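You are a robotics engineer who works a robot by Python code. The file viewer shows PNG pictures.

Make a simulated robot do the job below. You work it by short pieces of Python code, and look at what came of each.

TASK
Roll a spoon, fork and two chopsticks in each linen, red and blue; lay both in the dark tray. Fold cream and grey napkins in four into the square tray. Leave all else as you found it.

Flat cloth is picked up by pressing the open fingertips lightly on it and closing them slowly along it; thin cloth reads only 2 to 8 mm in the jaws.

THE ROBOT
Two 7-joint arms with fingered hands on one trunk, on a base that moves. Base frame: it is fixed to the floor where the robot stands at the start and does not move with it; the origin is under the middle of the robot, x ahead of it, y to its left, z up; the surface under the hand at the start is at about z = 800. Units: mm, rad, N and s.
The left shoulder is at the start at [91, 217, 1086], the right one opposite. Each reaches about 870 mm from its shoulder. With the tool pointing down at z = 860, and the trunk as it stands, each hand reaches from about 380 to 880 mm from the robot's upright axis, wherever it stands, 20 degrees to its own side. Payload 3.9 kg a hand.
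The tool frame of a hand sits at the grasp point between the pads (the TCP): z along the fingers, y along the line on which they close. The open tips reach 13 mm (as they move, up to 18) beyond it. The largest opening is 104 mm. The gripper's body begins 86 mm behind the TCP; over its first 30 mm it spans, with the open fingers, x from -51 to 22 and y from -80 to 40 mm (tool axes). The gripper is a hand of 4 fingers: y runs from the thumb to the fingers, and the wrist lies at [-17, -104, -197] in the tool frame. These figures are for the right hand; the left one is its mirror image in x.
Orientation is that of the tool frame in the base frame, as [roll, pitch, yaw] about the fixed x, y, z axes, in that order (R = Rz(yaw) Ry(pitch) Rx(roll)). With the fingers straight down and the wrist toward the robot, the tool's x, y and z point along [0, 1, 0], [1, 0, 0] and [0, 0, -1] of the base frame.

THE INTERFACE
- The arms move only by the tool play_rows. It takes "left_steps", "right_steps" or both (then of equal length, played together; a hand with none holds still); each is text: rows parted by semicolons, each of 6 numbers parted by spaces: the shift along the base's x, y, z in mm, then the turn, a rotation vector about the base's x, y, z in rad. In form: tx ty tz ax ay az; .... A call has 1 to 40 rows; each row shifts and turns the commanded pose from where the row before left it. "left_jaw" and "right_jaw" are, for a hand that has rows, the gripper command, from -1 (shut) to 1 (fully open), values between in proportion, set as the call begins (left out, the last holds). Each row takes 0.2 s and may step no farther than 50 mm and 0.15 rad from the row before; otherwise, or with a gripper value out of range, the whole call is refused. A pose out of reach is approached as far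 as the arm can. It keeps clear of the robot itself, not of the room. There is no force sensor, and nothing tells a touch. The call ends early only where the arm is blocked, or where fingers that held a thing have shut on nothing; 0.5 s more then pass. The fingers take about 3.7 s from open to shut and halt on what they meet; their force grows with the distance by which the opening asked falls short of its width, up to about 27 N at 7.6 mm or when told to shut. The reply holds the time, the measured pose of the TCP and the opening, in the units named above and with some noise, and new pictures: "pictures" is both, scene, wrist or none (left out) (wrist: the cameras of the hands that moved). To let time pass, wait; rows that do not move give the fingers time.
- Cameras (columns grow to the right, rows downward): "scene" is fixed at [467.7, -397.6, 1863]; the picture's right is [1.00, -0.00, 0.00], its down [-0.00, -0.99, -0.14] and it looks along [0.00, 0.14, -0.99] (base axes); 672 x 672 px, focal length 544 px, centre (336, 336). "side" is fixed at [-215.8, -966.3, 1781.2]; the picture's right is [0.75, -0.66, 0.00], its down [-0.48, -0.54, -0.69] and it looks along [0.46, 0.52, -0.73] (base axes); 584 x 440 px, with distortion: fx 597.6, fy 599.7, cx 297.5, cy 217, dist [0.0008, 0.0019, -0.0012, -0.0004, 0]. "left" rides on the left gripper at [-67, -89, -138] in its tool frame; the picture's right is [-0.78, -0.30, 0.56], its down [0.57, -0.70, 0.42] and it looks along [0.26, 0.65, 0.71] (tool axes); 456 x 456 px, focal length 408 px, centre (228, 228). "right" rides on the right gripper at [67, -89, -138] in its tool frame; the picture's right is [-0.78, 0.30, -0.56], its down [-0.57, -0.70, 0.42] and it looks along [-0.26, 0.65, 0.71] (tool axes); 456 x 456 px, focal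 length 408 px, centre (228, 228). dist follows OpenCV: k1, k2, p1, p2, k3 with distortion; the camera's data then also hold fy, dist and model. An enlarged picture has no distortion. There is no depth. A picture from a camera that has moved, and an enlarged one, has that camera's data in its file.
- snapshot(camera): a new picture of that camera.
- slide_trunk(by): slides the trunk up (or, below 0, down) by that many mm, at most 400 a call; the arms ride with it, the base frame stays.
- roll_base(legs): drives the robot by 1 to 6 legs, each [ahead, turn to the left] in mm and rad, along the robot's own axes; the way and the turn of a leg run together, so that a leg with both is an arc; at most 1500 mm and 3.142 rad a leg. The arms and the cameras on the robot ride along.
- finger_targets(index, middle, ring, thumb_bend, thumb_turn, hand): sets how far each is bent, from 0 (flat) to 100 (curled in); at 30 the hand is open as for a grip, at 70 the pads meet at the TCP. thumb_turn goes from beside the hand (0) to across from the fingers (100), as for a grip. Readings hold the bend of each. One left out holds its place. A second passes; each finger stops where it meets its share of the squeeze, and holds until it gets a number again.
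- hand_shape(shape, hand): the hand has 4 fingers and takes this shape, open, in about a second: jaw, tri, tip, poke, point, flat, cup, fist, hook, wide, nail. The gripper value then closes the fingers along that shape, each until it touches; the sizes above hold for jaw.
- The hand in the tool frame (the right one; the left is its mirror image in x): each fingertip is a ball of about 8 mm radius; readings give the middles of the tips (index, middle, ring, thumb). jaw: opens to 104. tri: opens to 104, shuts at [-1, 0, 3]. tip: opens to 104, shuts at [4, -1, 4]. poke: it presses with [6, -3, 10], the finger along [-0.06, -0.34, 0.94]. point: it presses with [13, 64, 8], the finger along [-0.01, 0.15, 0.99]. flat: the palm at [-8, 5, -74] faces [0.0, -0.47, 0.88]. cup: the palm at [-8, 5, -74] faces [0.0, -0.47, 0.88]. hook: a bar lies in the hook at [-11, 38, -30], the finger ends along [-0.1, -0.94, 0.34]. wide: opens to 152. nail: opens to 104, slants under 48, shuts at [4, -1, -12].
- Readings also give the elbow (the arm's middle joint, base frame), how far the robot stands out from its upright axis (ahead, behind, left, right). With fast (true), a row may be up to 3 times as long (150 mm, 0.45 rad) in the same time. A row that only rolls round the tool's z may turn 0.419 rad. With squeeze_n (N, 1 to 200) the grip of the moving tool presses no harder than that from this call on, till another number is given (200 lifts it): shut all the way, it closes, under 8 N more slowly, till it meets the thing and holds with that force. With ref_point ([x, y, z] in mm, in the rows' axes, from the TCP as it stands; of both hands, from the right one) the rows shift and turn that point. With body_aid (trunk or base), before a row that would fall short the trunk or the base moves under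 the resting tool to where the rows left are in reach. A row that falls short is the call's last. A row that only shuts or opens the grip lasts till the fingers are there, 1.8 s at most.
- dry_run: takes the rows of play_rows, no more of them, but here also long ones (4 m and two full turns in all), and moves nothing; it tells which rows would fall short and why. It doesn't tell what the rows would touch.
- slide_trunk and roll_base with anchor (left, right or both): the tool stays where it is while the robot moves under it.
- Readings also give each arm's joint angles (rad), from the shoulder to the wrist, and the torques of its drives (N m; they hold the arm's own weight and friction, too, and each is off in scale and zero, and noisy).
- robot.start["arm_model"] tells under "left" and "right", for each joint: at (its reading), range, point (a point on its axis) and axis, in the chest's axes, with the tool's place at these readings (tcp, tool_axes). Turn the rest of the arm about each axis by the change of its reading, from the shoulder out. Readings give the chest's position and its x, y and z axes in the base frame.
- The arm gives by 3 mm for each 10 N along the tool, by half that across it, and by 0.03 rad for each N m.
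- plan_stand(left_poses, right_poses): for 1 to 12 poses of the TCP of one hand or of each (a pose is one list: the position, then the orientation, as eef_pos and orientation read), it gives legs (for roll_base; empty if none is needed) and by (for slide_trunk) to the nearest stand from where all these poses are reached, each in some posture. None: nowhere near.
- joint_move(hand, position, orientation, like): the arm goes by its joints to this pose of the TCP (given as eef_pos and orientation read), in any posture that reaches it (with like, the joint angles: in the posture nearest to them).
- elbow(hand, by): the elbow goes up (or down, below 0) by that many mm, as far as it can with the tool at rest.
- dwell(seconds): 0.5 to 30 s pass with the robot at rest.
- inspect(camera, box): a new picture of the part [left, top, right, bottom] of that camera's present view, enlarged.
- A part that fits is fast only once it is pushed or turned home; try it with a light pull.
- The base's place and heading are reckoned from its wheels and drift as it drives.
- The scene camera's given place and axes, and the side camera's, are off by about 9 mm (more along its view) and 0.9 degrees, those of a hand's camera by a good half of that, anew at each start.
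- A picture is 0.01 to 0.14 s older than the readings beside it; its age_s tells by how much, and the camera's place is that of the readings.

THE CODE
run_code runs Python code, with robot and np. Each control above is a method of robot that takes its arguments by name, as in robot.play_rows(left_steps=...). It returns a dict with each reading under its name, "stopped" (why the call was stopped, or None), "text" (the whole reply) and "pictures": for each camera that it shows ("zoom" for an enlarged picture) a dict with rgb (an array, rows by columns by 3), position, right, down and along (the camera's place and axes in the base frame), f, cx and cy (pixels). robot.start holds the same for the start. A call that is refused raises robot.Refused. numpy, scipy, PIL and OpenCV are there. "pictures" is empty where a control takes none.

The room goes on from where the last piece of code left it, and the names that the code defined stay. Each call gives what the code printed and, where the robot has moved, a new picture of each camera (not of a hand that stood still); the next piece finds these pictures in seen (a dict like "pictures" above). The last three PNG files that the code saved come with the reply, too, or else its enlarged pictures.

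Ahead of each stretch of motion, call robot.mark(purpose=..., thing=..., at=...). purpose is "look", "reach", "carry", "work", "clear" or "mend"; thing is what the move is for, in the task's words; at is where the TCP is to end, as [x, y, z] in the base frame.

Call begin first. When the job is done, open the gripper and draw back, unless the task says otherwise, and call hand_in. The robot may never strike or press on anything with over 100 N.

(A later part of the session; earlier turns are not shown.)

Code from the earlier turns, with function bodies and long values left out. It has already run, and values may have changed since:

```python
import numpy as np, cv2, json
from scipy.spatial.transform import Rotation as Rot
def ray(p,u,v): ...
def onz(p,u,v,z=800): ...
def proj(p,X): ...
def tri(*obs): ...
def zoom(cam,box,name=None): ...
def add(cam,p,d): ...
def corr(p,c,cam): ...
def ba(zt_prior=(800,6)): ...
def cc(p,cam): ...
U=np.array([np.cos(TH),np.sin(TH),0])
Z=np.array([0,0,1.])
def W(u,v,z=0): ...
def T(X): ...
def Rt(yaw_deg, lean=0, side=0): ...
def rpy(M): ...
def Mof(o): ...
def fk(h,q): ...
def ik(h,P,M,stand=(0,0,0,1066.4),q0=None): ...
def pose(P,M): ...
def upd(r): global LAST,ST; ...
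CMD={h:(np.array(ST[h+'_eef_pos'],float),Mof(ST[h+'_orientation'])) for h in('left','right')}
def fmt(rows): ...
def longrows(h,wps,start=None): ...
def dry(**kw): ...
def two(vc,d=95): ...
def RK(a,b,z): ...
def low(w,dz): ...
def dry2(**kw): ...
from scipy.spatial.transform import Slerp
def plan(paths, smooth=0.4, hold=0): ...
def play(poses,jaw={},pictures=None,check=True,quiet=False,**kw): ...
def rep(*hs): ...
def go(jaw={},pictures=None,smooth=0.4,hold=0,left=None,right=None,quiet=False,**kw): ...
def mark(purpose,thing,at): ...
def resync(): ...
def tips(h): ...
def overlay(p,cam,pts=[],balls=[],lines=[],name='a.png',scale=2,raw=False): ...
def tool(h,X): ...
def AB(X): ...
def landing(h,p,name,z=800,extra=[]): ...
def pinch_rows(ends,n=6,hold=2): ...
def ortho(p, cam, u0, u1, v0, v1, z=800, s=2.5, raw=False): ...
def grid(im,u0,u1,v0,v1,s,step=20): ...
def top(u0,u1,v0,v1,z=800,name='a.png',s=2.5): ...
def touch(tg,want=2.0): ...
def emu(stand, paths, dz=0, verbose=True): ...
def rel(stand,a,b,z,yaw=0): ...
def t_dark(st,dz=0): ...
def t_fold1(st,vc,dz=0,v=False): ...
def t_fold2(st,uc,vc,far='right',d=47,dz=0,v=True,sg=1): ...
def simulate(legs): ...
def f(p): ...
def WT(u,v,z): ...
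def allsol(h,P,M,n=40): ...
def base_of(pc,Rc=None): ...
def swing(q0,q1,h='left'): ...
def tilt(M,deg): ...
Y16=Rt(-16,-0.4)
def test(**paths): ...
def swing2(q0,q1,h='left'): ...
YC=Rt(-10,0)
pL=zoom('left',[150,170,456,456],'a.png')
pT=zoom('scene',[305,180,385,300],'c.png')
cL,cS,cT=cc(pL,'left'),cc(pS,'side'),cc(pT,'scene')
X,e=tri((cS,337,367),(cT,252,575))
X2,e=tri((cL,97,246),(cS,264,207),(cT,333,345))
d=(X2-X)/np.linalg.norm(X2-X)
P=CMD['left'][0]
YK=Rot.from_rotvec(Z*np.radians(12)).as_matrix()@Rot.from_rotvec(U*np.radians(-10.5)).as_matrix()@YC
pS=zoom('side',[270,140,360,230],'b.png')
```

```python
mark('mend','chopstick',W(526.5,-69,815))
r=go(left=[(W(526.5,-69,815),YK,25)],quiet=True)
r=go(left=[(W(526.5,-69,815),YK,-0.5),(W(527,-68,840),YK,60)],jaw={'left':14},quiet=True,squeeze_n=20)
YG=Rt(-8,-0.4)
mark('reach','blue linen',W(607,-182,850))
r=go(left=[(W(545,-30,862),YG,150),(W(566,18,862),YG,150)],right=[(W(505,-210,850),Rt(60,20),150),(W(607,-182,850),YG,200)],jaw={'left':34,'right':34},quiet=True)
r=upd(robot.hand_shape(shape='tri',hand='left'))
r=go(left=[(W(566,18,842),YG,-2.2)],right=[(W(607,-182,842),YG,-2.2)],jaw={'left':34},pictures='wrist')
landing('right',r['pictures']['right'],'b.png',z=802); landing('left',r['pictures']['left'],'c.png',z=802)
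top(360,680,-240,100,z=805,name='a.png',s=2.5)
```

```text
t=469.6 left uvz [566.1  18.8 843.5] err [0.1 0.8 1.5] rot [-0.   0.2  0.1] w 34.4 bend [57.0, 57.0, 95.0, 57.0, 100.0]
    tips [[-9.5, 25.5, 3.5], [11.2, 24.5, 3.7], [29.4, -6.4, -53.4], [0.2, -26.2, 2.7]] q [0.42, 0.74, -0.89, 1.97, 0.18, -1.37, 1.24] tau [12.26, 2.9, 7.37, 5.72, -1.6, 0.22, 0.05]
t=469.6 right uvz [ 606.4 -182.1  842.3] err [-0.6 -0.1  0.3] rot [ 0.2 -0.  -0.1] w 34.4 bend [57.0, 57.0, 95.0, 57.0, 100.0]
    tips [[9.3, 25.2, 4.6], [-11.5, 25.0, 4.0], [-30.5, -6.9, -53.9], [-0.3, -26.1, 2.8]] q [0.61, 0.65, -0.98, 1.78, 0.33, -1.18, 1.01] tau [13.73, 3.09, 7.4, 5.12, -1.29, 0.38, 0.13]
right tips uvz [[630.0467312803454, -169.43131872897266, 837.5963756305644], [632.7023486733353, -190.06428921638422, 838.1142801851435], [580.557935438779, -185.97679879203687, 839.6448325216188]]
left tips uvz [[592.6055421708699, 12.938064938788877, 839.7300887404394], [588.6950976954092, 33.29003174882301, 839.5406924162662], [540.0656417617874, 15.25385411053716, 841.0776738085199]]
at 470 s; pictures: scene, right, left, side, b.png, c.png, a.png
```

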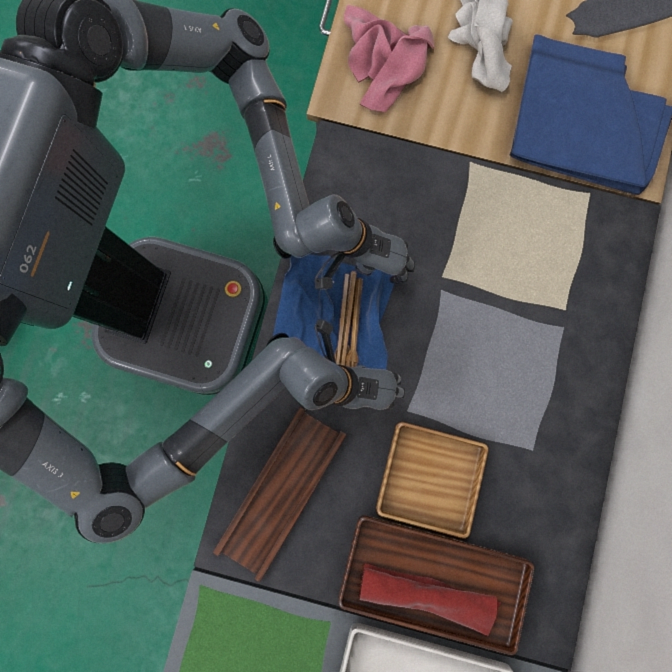

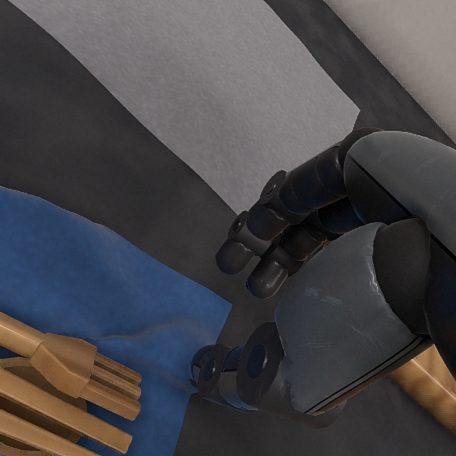

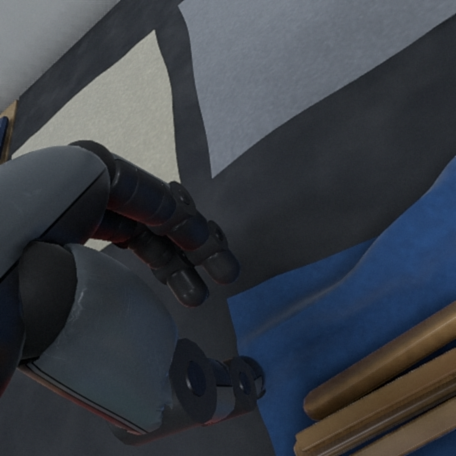

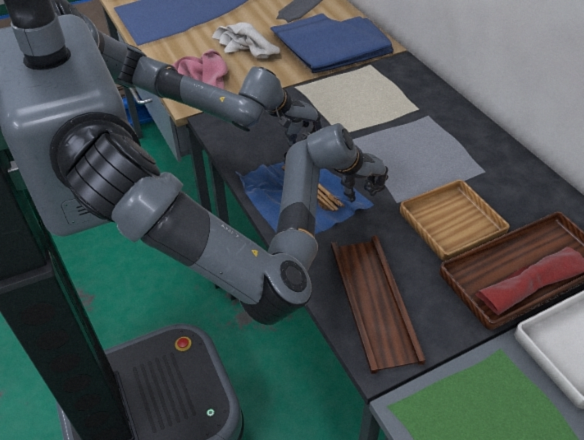

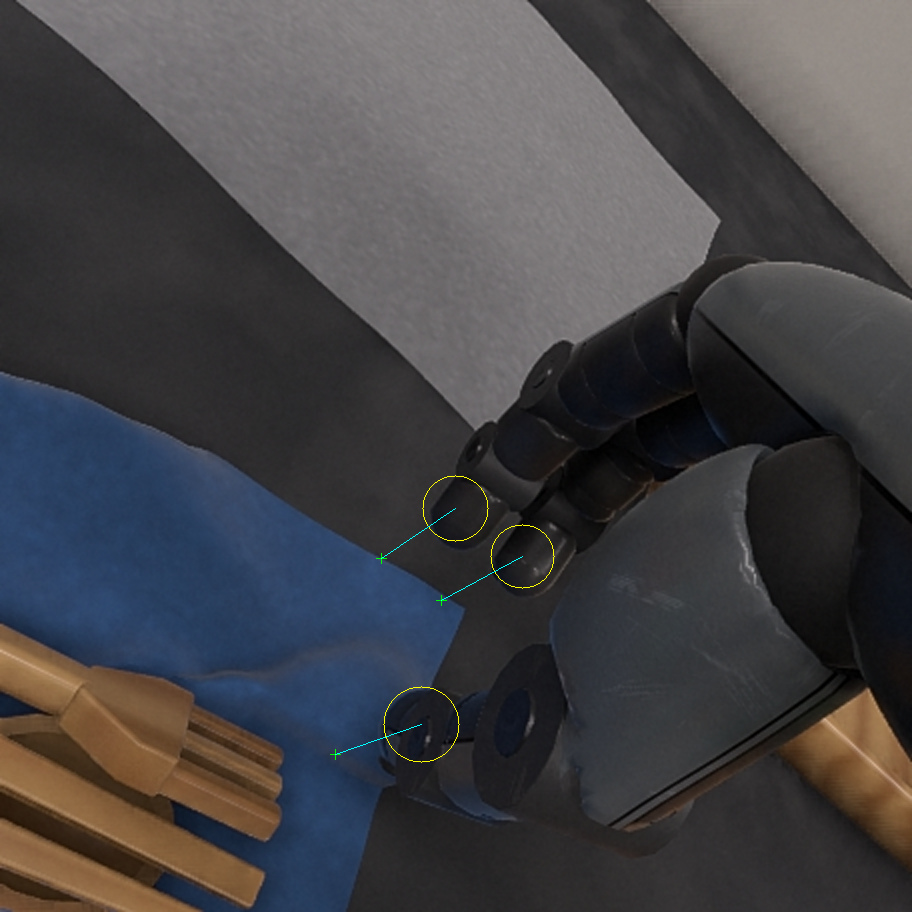

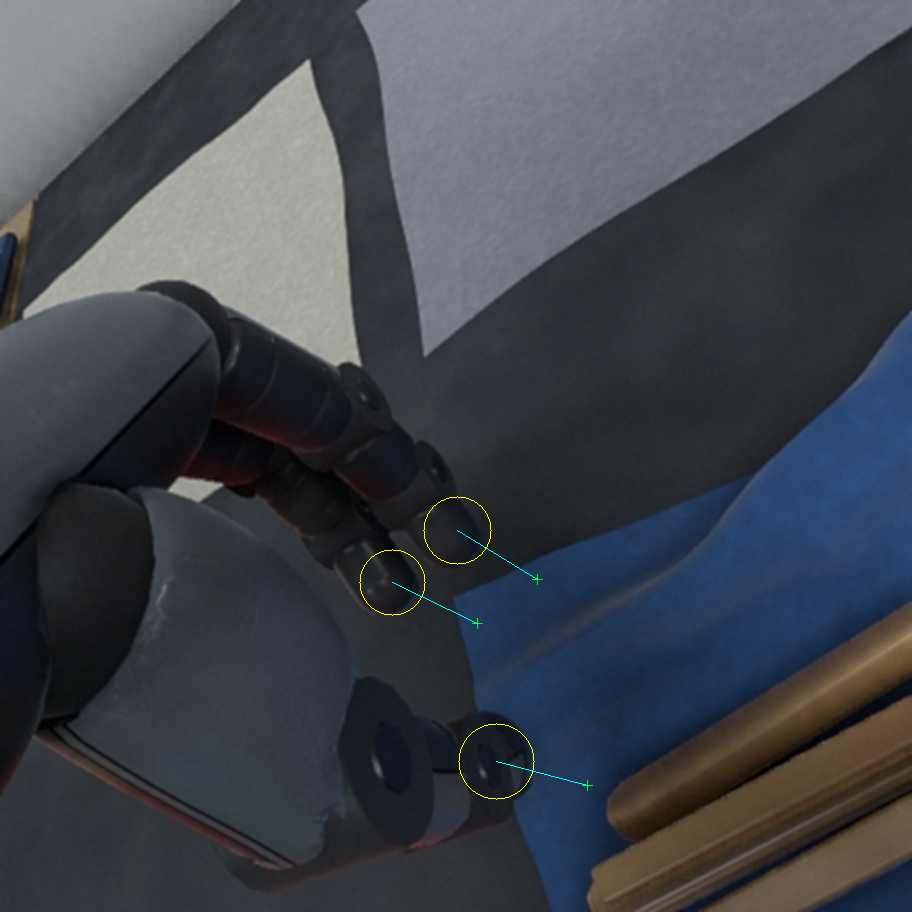

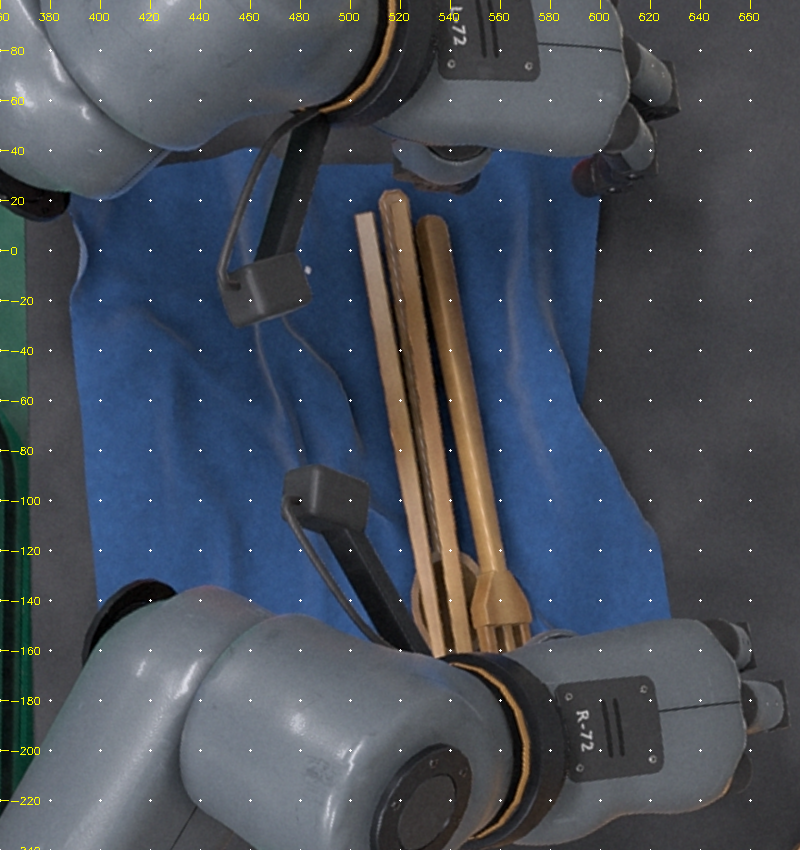

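```python
mark('reach','blue linen',W(604,-181,811))
r=go(left=[(W(567.5,18,830),YG,60)],right=[(W(604,-181,830),YG,60)],jaw={'left':30,'right':30},quiet=True)
touch({'left':(567.5,18,812,YG),'right':(604,-181,811,YG)})
yv=YG[:,1]*[1,1,0]
r=play(pinch_rows({'left':-12*yv,'right':-12*yv},n=5,hold=2),jaw={'left':0,'right':0},squeeze_n=20,check=False)
PL,PR=CMD['left'][0],CMD['right'][0]
mark('work','blue linen',PR+W(8,0,14))
r=go(left=[(PL+W(1,0,8),YG,40),(PL+W(12,0,14),YG,60)],right=[(PR+W(1,0,8),YG,40),(PR+W(8,0,14),YG,60)],pictures='wrist')
top(360,680,-240,100,z=805,name='a.png',s=2.5)
```

```text
give {'left': 1.4, 'right': 1.3} {'left': 812.0, 'right': 811.0}
give {'left': 2.3, 'right': 2.1} {'left': 810.9, 'right': 809.8}
t=474.8 left uvz [555.2  17.2 813.4] err [-0.4  0.9  2.5] rot [-0.1  0.1  0.1] w 0.0 bend [70.0, 71.0, 95.0, 69.0, 100.0]
    tips [[-6.9, 4.3, 3.7], [11.1, 3.0, 4.5], [29.4, -6.4, -53.4], [-0.8, -11.1, 3.5]] q [0.38, 0.73, -0.93, 1.93, 0.12, -1.31, 1.28] tau [10.72, 2.97, 6.06, 5.55, -0.77, -0.13, -0.06]
t=474.8 right uvz [ 592.1 -183.   812.3] err [-0.  -0.3  2.5] rot [ 0.3 -0.2 -0.1] w 0.0 bend [70.0, 71.0, 96.0, 70.0, 100.0]
    tips [[7.2, 1.9, 3.9], [-11.2, 2.8, 3.9], [-29.2, -6.7, -55.3], [0.7, -9.3, 2.7]] q [0.55, 0.64, -1.01, 1.76, 0.26, -1.13, 1.04] tau [10.61, 2.15, 5.73, 3.48, -0.79, -0.02, 0.11]
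t=476.5 left uvz [567.6  16.8 826. ] err [-0.1  0.5  1.1] rot [-0.   0.2  0.1] w 0.0 bend [70.0, 72.0, 100.0, 70.0, 100.0]
    tips [[-6.8, 3.1, 4.4], [10.2, 0.6, 3.9], [29.5, -4.8, -64.8], [-0.1, -9.2, 4.0]] q [0.41, 0.72, -0.91, 1.92, 0.16, -1.33, 1.26] tau [12.28, 2.38, 7.73, 6.13, -1.6, 0.13, 0.06]
t=476.5 right uvz [ 600.3 -184.1  824.5] err [ 0.2 -1.4  0.7] rot [ 0.2 -0.  -0.1] w 0.0 bend [70.0, 71.0, 100.0, 70.0, 100.0]
    tips [[7.2, 1.9, 3.9], [-10.7, 2.4, 3.8], [-30.0, -4.8, -63.5], [-1.1, -10.3, 2.4]] q [0.59, 0.65, -1.0, 1.77, 0.3, -1.14, 1.03] tau [14.37, 2.66, 7.46, 5.0, -1.36, 0.36, 0.12]
at 477 s; pictures: scene, right, left, side, a.png
```

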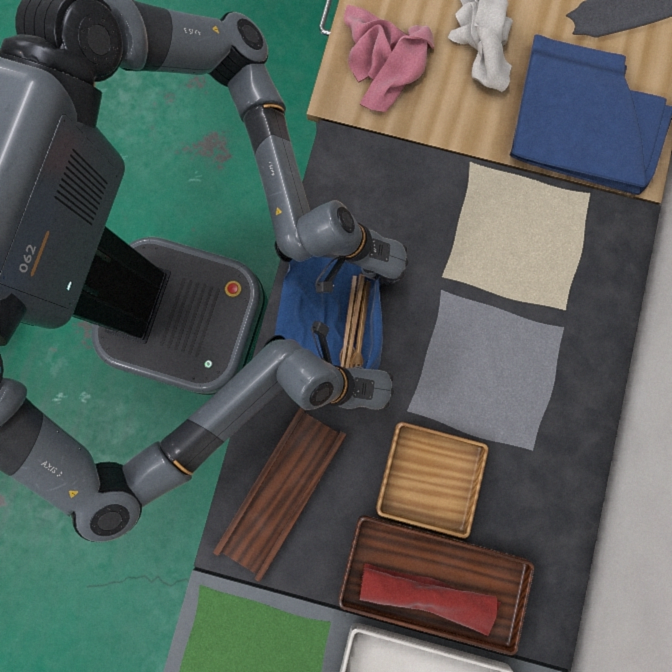

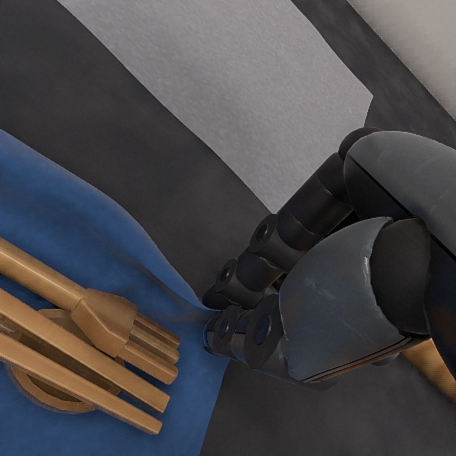

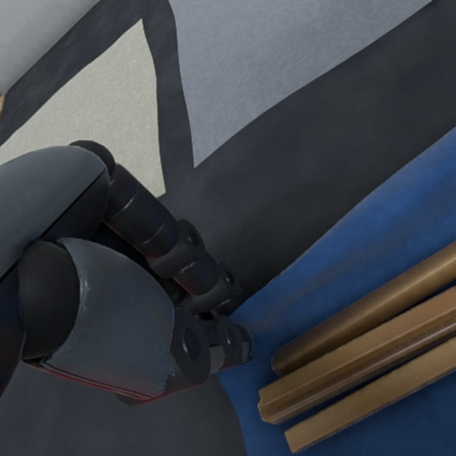

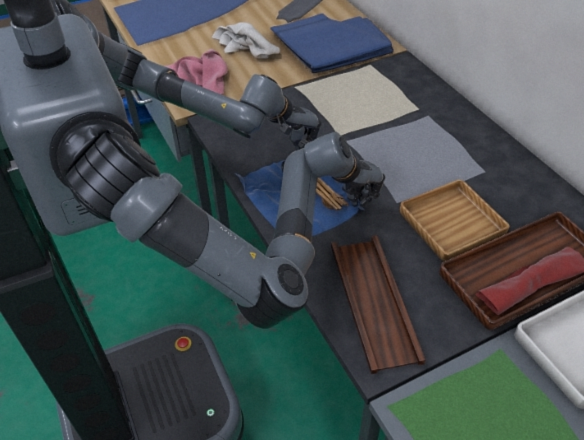

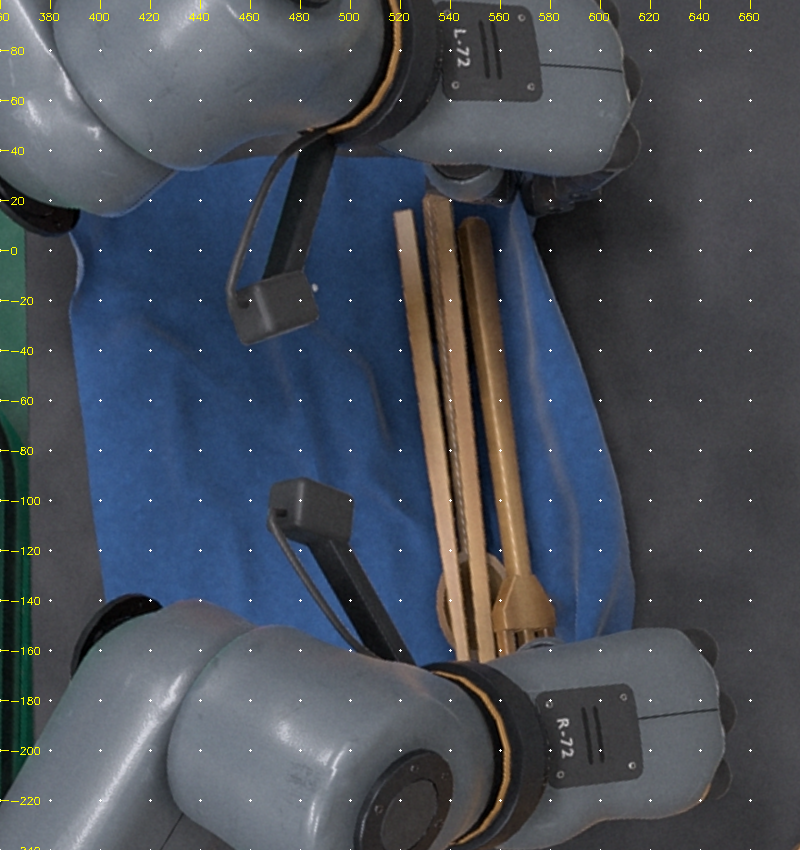

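```python
mark('work','blue linen',W(606,-190,843))
r=go(left=[(W(595,21,824),Rt(-12,-0.4),70),(W(616,23,823),Y16,60),(W(615,23,833),Y16,50),(W(604,23,843),Y16,50)],
     right=[(W(610,-187,823),Rt(-12,-0.4),70),(W(621,-189,822),Y16,60),(W(619,-189,833),Y16,50),(W(607,-189,844),Y16,50)],pictures='wrist',squeeze_n=12)
top(400,680,-240,100,z=808,name='a.png',s=2.5)
```

```text
t=479.7 left uvz [603.2  23.3 844.7] err [-0.8  0.3  1.7] rot [-0.1 -0.  -0.1] w 0.0 bend [70.0, 71.0, 100.0, 70.0, 100.0]
    tips [[-6.8, 3.1, 4.4], [10.2, 0.6, 3.9], [29.5, -4.8, -64.8], [-0.1, -9.2, 4.0]] q [0.5, 0.77, -0.89, 1.87, 0.31, -1.22, 1.09] tau [13.47, 4.57, 8.3, 4.94, -1.61, -0.15, -0.02]
t=479.7 right uvz [ 606.5 -190.2  844.5] err [-0.5 -1.2  0.5] rot [ 0.2 -0.1 -0.1] w 0.0 bend [70.0, 71.0, 100.0, 70.0, 100.0]
    tips [[6.7, 3.8, 3.4], [-10.6, 3.1, 3.6], [-30.0, -4.8, -63.5], [-0.7, -9.5, 4.7]] q [0.6, 0.62, -0.96, 1.78, 0.27, -1.27, 1.13] tau [13.75, 3.37, 7.65, 4.32, -1.38, -0.03, -0.02]
at 480 s; pictures: scene, right, left, side, a.png
```

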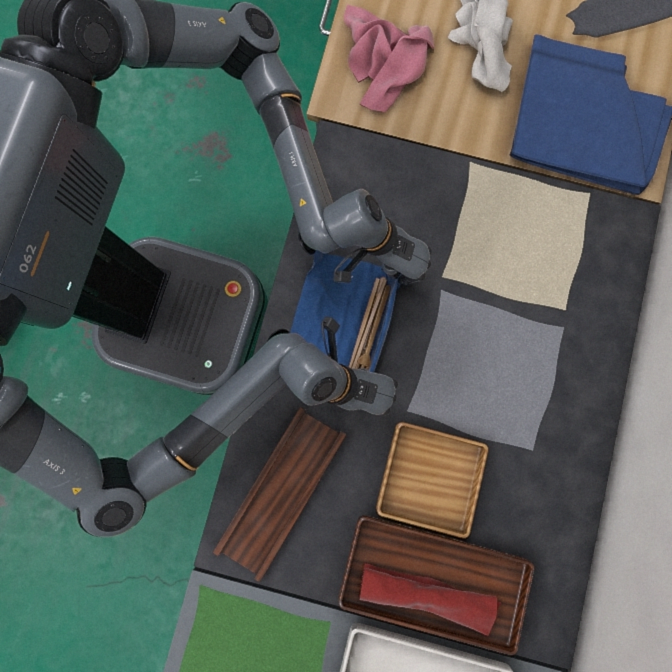

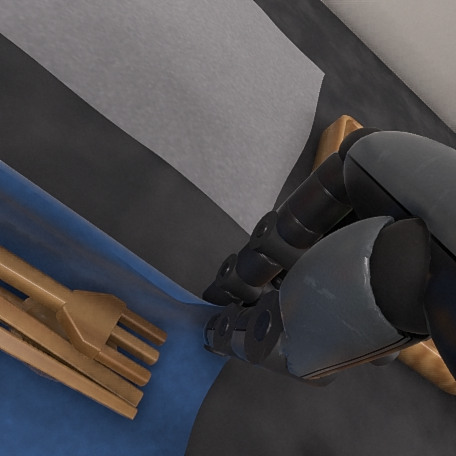

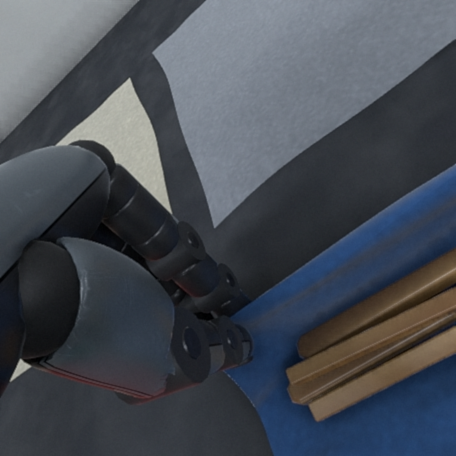

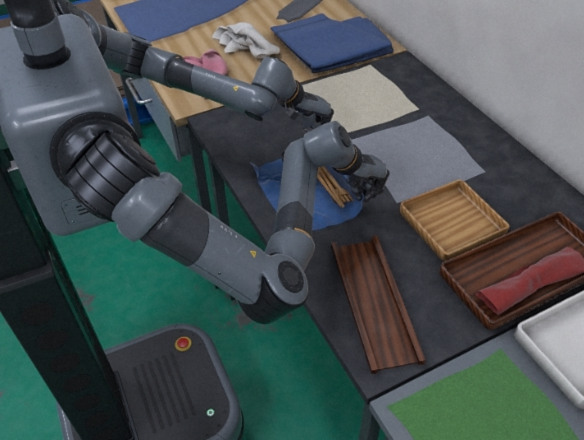

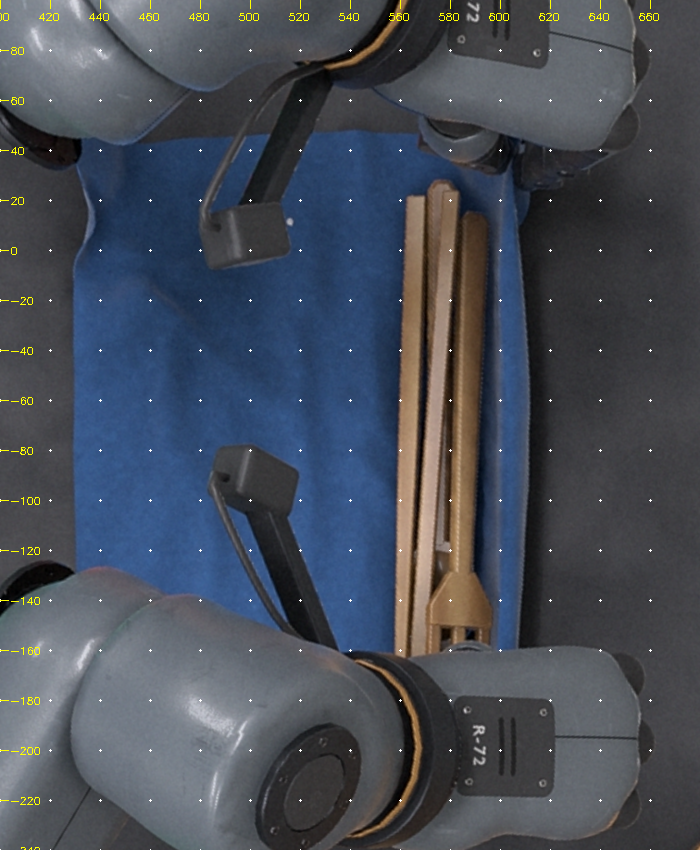

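```python
mark('work','blue linen',W(556,-189,840))
r=go(left=[(W(588,23,847),Y16,55),(W(570,23,845),Y16,55),(W(556,23,837),Y16,45)],
     right=[(W(591,-189,849),Y16,55),(W(572,-189,848),Y16,55),(W(556,-189,841),Y16,45)],pictures='wrist')
top(400,680,-240,100,z=815,name='a.png',s=2.5); zoom('side',[285,150,385,240],'b.png')
```

```text
t=482.7 left uvz [555.2  24.  839.2] err [-0.8  1.   2.2] rot [-0.2 -0.  -0. ] w 0.0 bend [70.0, 71.0, 100.0, 70.0, 100.0]
    tips [[-6.8, 3.1, 4.4], [10.2, 0.6, 3.9], [29.5, -4.8, -64.8], [-0.1, -9.2, 4.0]] q [0.39, 0.82, -0.89, 2.02, 0.23, -1.26, 1.14] tau [11.74, 4.42, 7.95, 5.18, -1.57, 0.02, -0.04]
t=482.7 right uvz [ 555.9 -189.6  841.7] err [-0.1 -0.6  0.7] rot [ 0.3 -0.1 -0.1] w 0.0 bend [70.0, 71.0, 100.0, 70.0, 100.0]
    tips [[6.7, 3.8, 3.4], [-10.6, 3.1, 3.6], [-30.0, -4.8, -63.5], [-0.7, -9.5, 4.7]] q [0.5, 0.68, -0.99, 1.95, 0.19, -1.32, 1.19] tau [11.79, 2.92, 7.18, 4.77, -1.46, -0.05, 0.02]
at 484 s; pictures: scene, right, left, side, a.png, b.png
```

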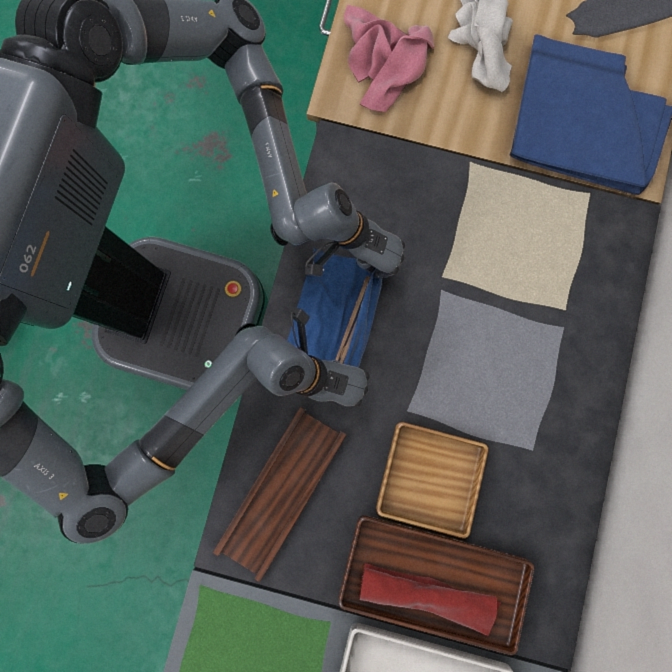

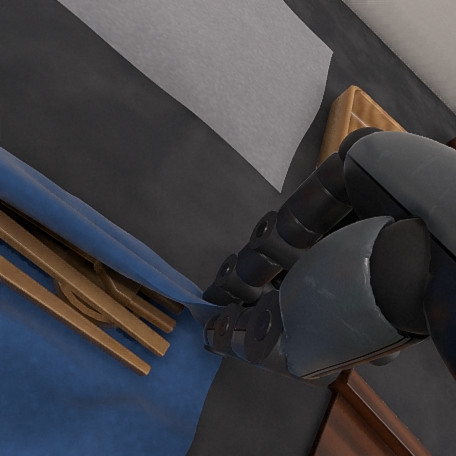

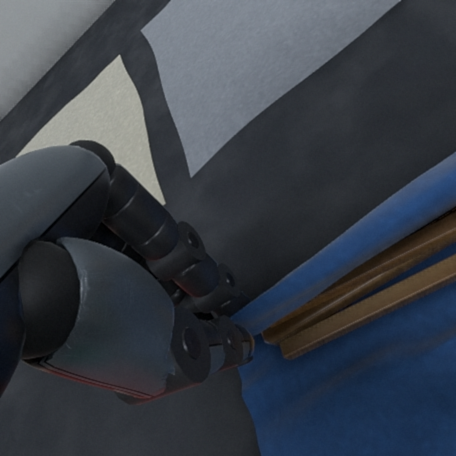

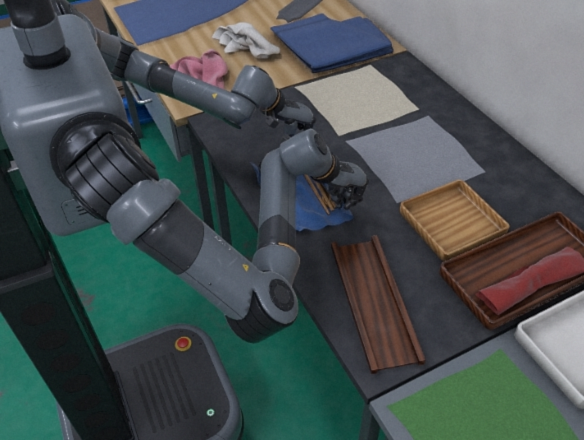

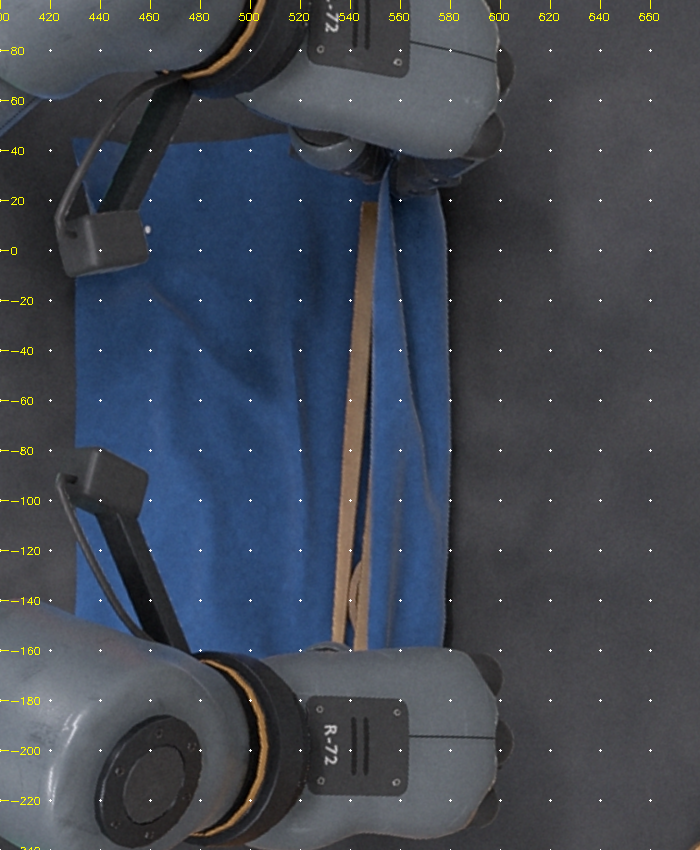

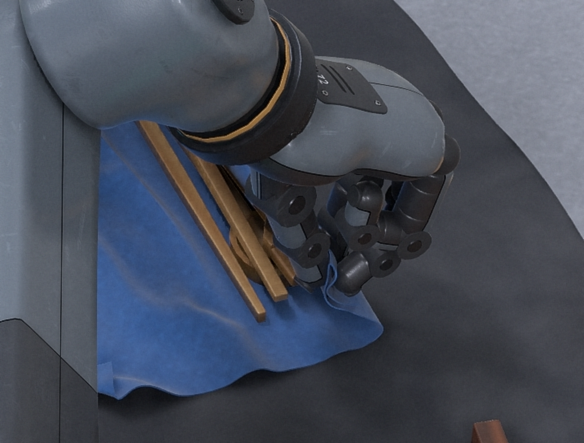

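```python
mark('work','blue linen',W(518,-189,838))
r=go(left=[(W(551,23,829),Y16,40)],right=[(W(551,-189,836),Y16,40)],quiet=True)
r=go(left=[(W(548,23,829),Y16,-0.6),(W(518,23,829),Y16,35),(W(490,21,850),Y16,100),(W(452,20,845),Y16,120)],
     right=[(W(548,-189,836),Y16,-0.6),(W(516,-189,835),Y16,35),(W(490,-182,852),Y16,100),(W(452,-172,845),Y16,120)],jaw={'left':32,'right':32},pictures='wrist')
landing('right',r['pictures']['right'],'b.png',z=802); landing('left',r['pictures']['left'],'c.png',z=802)
top(380,660,-240,100,z=808,name='a.png',s=2.5)
```

```text
t=489.8 left uvz [452.   20.7 846.9] err [0.  0.7 1.9] rot [-0.3 -0.   0.1] w 31.6 bend [57.0, 57.0, 95.0, 58.0, 100.0]
    tips [[-9.6, 23.8, 3.2], [11.3, 24.3, 4.3], [30.2, -7.1, -54.1], [-0.5, -25.0, 2.9]] q [0.17, 0.92, -0.94, 2.33, 0.04, -1.35, 1.25] tau [8.52, 2.75, 6.13, 6.48, -1.48, 0.08, 0.01]
t=489.8 right uvz [ 451.8 -173.1  845.7] err [-0.2 -1.1  0.7] rot [-0.2  0.1 -0.1] w 31.2 bend [57.0, 58.0, 95.0, 58.0, 100.0]
    tips [[9.0, 23.9, 3.4], [-10.8, 23.7, 4.0], [-29.4, -7.1, -54.3], [-0.1, -25.0, 3.2]] q [0.34, 0.72, -1.1, 2.22, -0.0, -1.48, 1.3] tau [9.1, 1.13, 5.56, 6.03, -1.32, 0.14, 0.03]
right tips uvz [[475.69042910250664, -164.11733916940295, 842.0677798868923], [475.454714380496, -183.91870457652567, 841.5289231495002], [426.779966848984, -173.13994803463578, 842.7152452618402]]
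left tips uvz [[475.798996199766, 11.109440286167613, 843.5912072821794], [476.26130358139085, 32.00435813914859, 842.3834491101632], [426.98882905131717, 20.141359831056953, 844.1674123456178]]
at 490 s; pictures: scene, right, left, side, b.png, c.png, a.png
```

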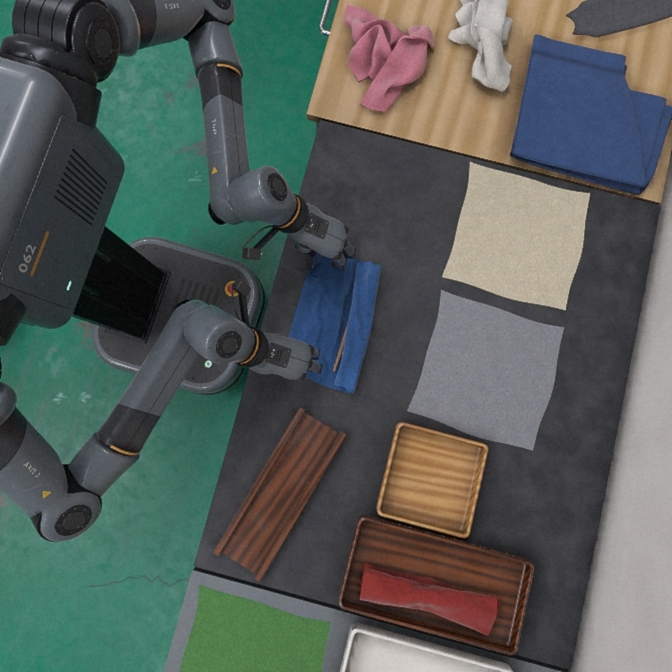

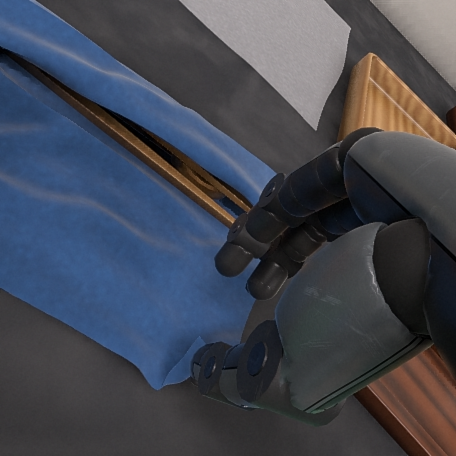

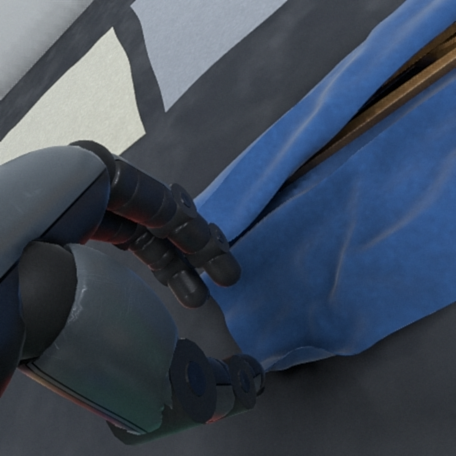

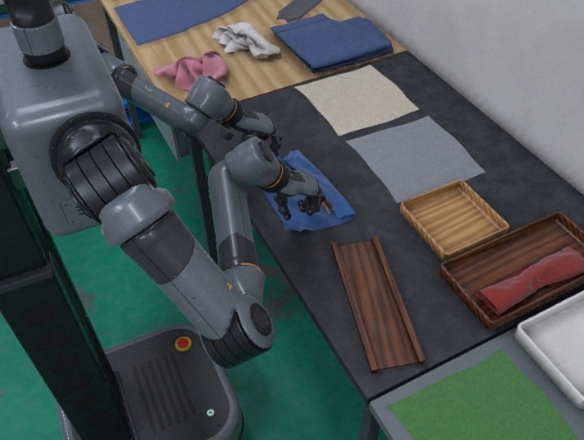

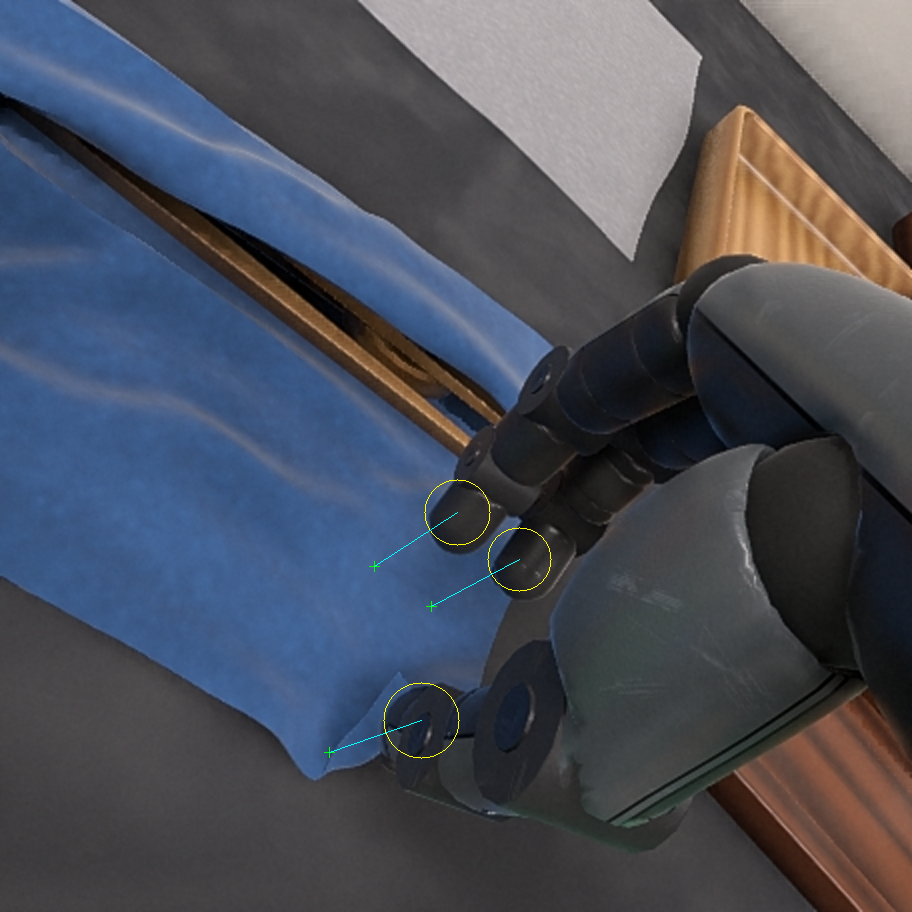

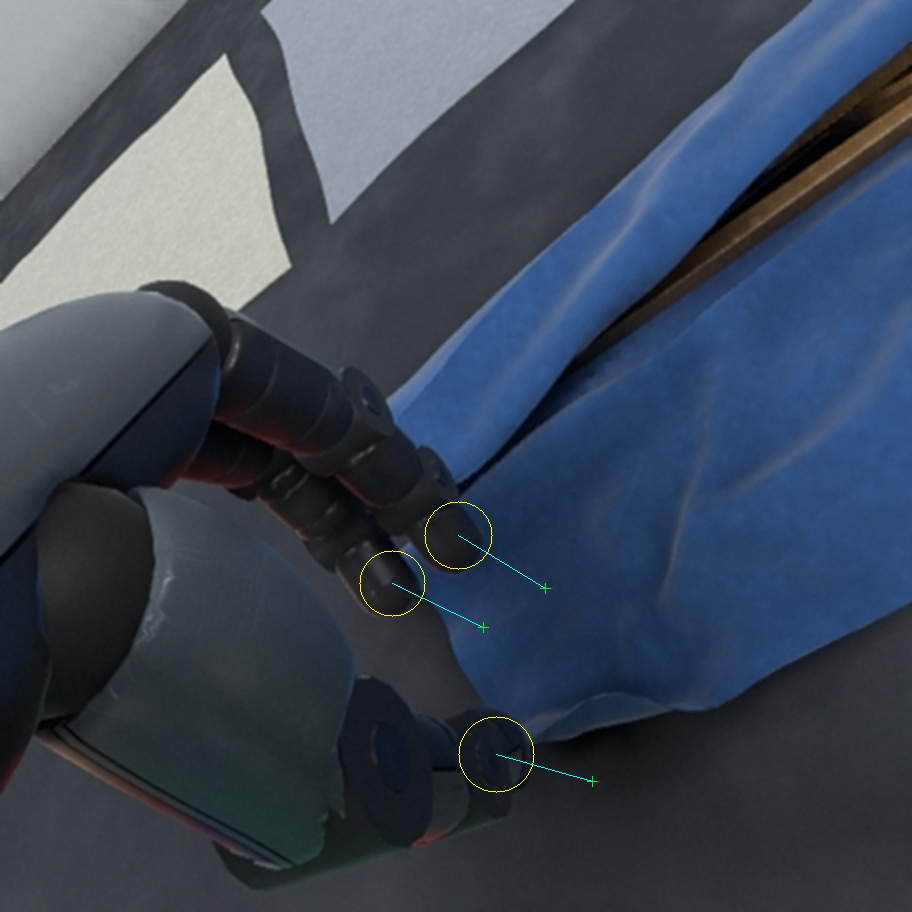

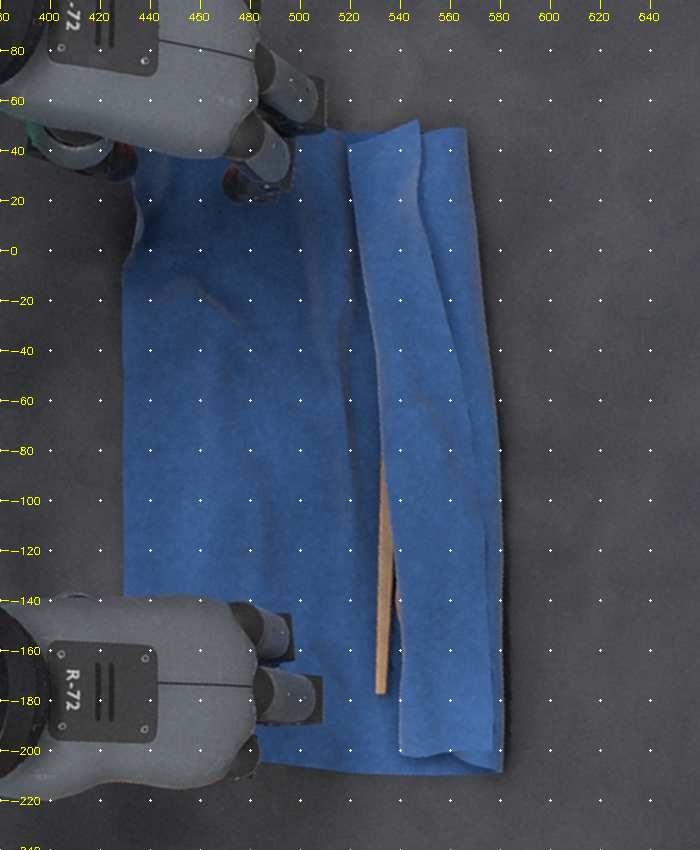

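```python
mark('reach','blue linen',W(452,-167,811))
touch({'left':(455,15,812,Y16),'right':(452,-167,811,Y16)})
r=play(pinch_rows({'left':W(10,0,0),'right':W(9,0,0)},n=5,hold=2),jaw={'left':0,'right':0},squeeze_n=20,check=False)
mark('work','blue linen',W(468,-170,836))
r=go(left=[(W(464,16,822),Y16,45),(W(469,18,836),Y16,60)],right=[(W(460,-168,821),Y16,45),(W(467,-170,836),Y16,60)],pictures='wrist')
top(380,660,-240,100,z=808,name='a.png',s=2.5); zoom('side',[255,150,365,245],'b.png')
```

```text
give {'left': 2.6, 'right': 1.7} {'left': 812.0, 'right': 811.0}
t=493.3 left uvz [464.   15.1 814.4] err [-1.   0.1  2.4] rot [-0.3 -0.   0.1] w 0.0 bend [70.0, 71.0, 96.0, 70.0, 100.0]
    tips [[-7.3, 2.6, 4.3], [11.0, 2.3, 4.3], [29.9, -6.4, -55.3], [0.0, -10.6, 2.9]] q [0.19, 0.87, -0.98, 2.21, 0.0, -1.28, 1.26] tau [8.0, 3.53, 5.82, 5.98, -1.5, 0.11, -0.04]
t=493.3 right uvz [ 461.  -167.3  813.4] err [-0.  -0.3  2.4] rot [-0.1  0.   0. ] w 0.0 bend [68.0, 71.0, 96.0, 70.0, 100.0]
    tips [[6.4, 5.0, 5.2], [-10.6, 3.1, 3.9], [-30.4, -6.7, -54.9], [-0.9, -7.6, 3.5]] q [0.33, 0.68, -1.12, 2.11, -0.04, -1.4, 1.31] tau [7.21, 1.66, 4.16, 4.21, -0.81, -0.13, 0.07]
t=495.1 left uvz [468.5  18.1 837.6] err [-0.5  0.1  1.6] rot [-0.3 -0.   0.1] w 0.0 bend [71.0, 71.0, 100.0, 70.0, 100.0]
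    tips [[-6.0, 0.3, 3.5], [11.2, 1.5, 4.2], [30.6, -4.5, -64.0], [3.2, -9.9, 2.4]] q [0.2, 0.89, -0.94, 2.26, 0.06, -1.33, 1.24] tau [8.26, 3.53, 6.41, 5.74, -1.59, -0.14, -0.02]
t=495.1 right uvz [ 466.8 -170.1  836.3] err [-0.2 -0.1  0.3] rot [-0.2  0.1  0. ] w 0.0 bend [69.0, 71.0, 100.0, 70.0, 100.0]
    tips [[6.4, 5.0, 5.2], [-10.6, 3.1, 3.9], [-29.3, -4.6, -64.0], [-0.9, -7.6, 3.5]] q [0.36, 0.7, -1.09, 2.16, 0.02, -1.45, 1.29] tau [9.09, 1.56, 5.84, 5.31, -1.63, -0.08, 0.1]
at 496 s; pictures: scene, right, left, side, a.png, b.png
```

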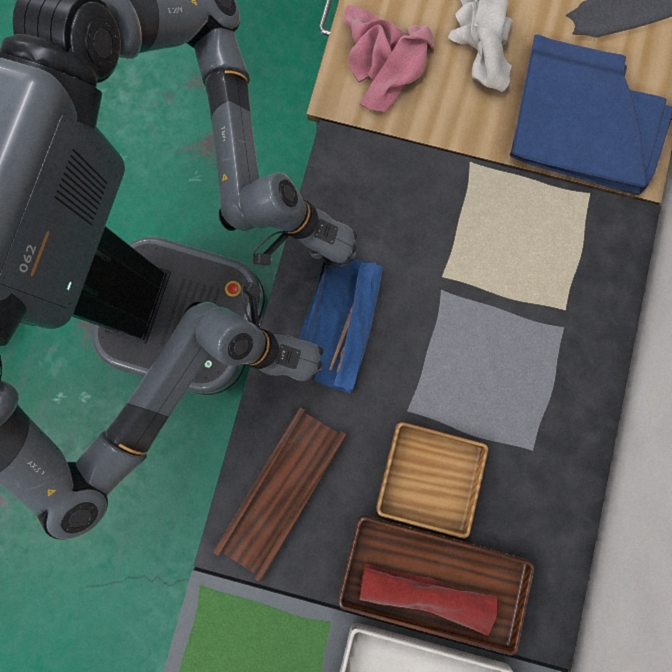

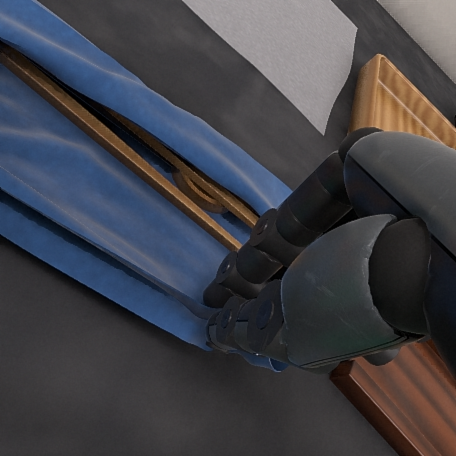

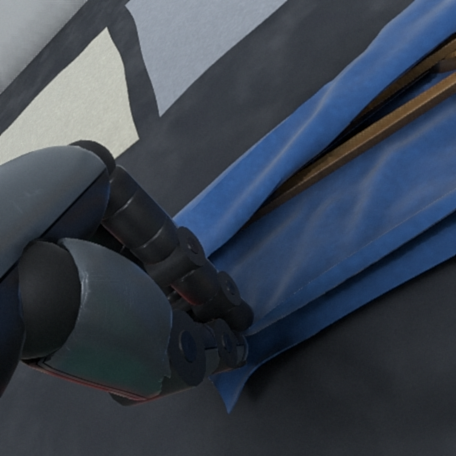

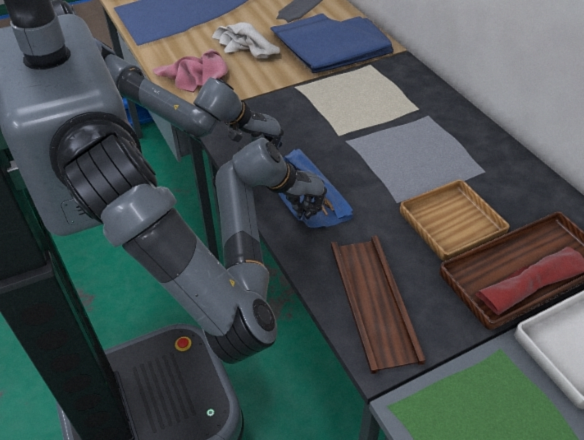

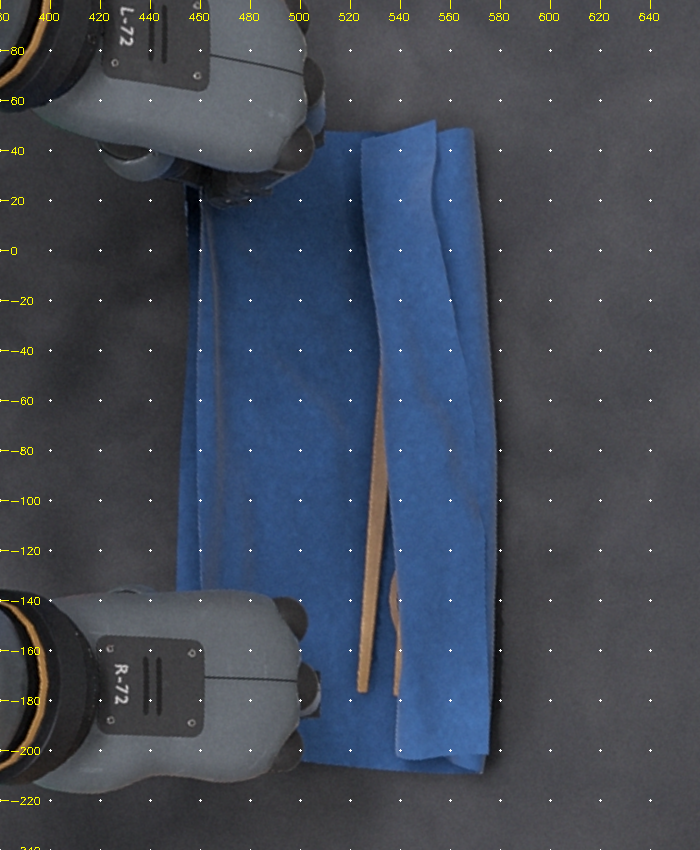

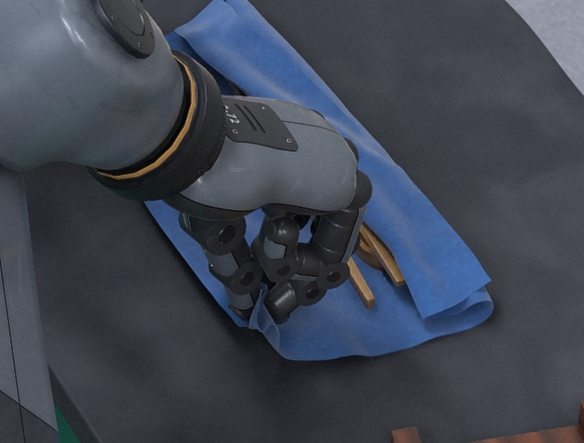

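```python
mark('work','blue linen',W(597,-171,836))
pth=[(484,857),(509,876),(536,886),(562,880),(584,862),(597,837)]
r=go(left=[(W(u+2,19,z-1),Y16,70) for u,z in pth],right=[(W(u,-171,z),Y16,70) for u,z in pth],pictures='wrist',squeeze_n=12)
top(440,700,-240,100,z=812,name='a.png',s=2.5); zoom('side',[295,150,395,240],'b.png')
```

```text
t=500.3 left uvz [598.9  18.8 838.1] err [-0.1 -0.2  2.1] rot [-0.1 -0.  -0. ] w 0.0 bend [71.0, 71.0, 100.0, 70.0, 100.0]
    tips [[-7.1, -1.3, 2.8], [11.2, 1.5, 4.2], [30.6, -4.5, -64.0], [2.8, -10.4, 3.7]] q [0.49, 0.75, -0.9, 1.86, 0.29, -1.22, 1.1] tau [12.99, 5.57, 8.58, 4.59, -1.69, -0.38, -0.07]
t=500.3 right uvz [ 597.3 -171.3  837.7] err [ 0.3 -0.3  0.7] rot [-0.2  0.1  0. ] w 0.0 bend [68.0, 71.0, 100.0, 70.0, 100.0]
    tips [[6.8, 4.6, 5.5], [-11.2, 3.5, 5.3], [-29.3, -4.6, -64.0], [-0.9, -7.6, 3.5]] q [0.59, 0.57, -0.98, 1.77, 0.22, -1.3, 1.14] tau [12.99, 3.3, 7.35, 4.23, -1.7, -0.42, -0.02]
at 501 s; pictures: scene, right, left, side, a.png, b.png
```

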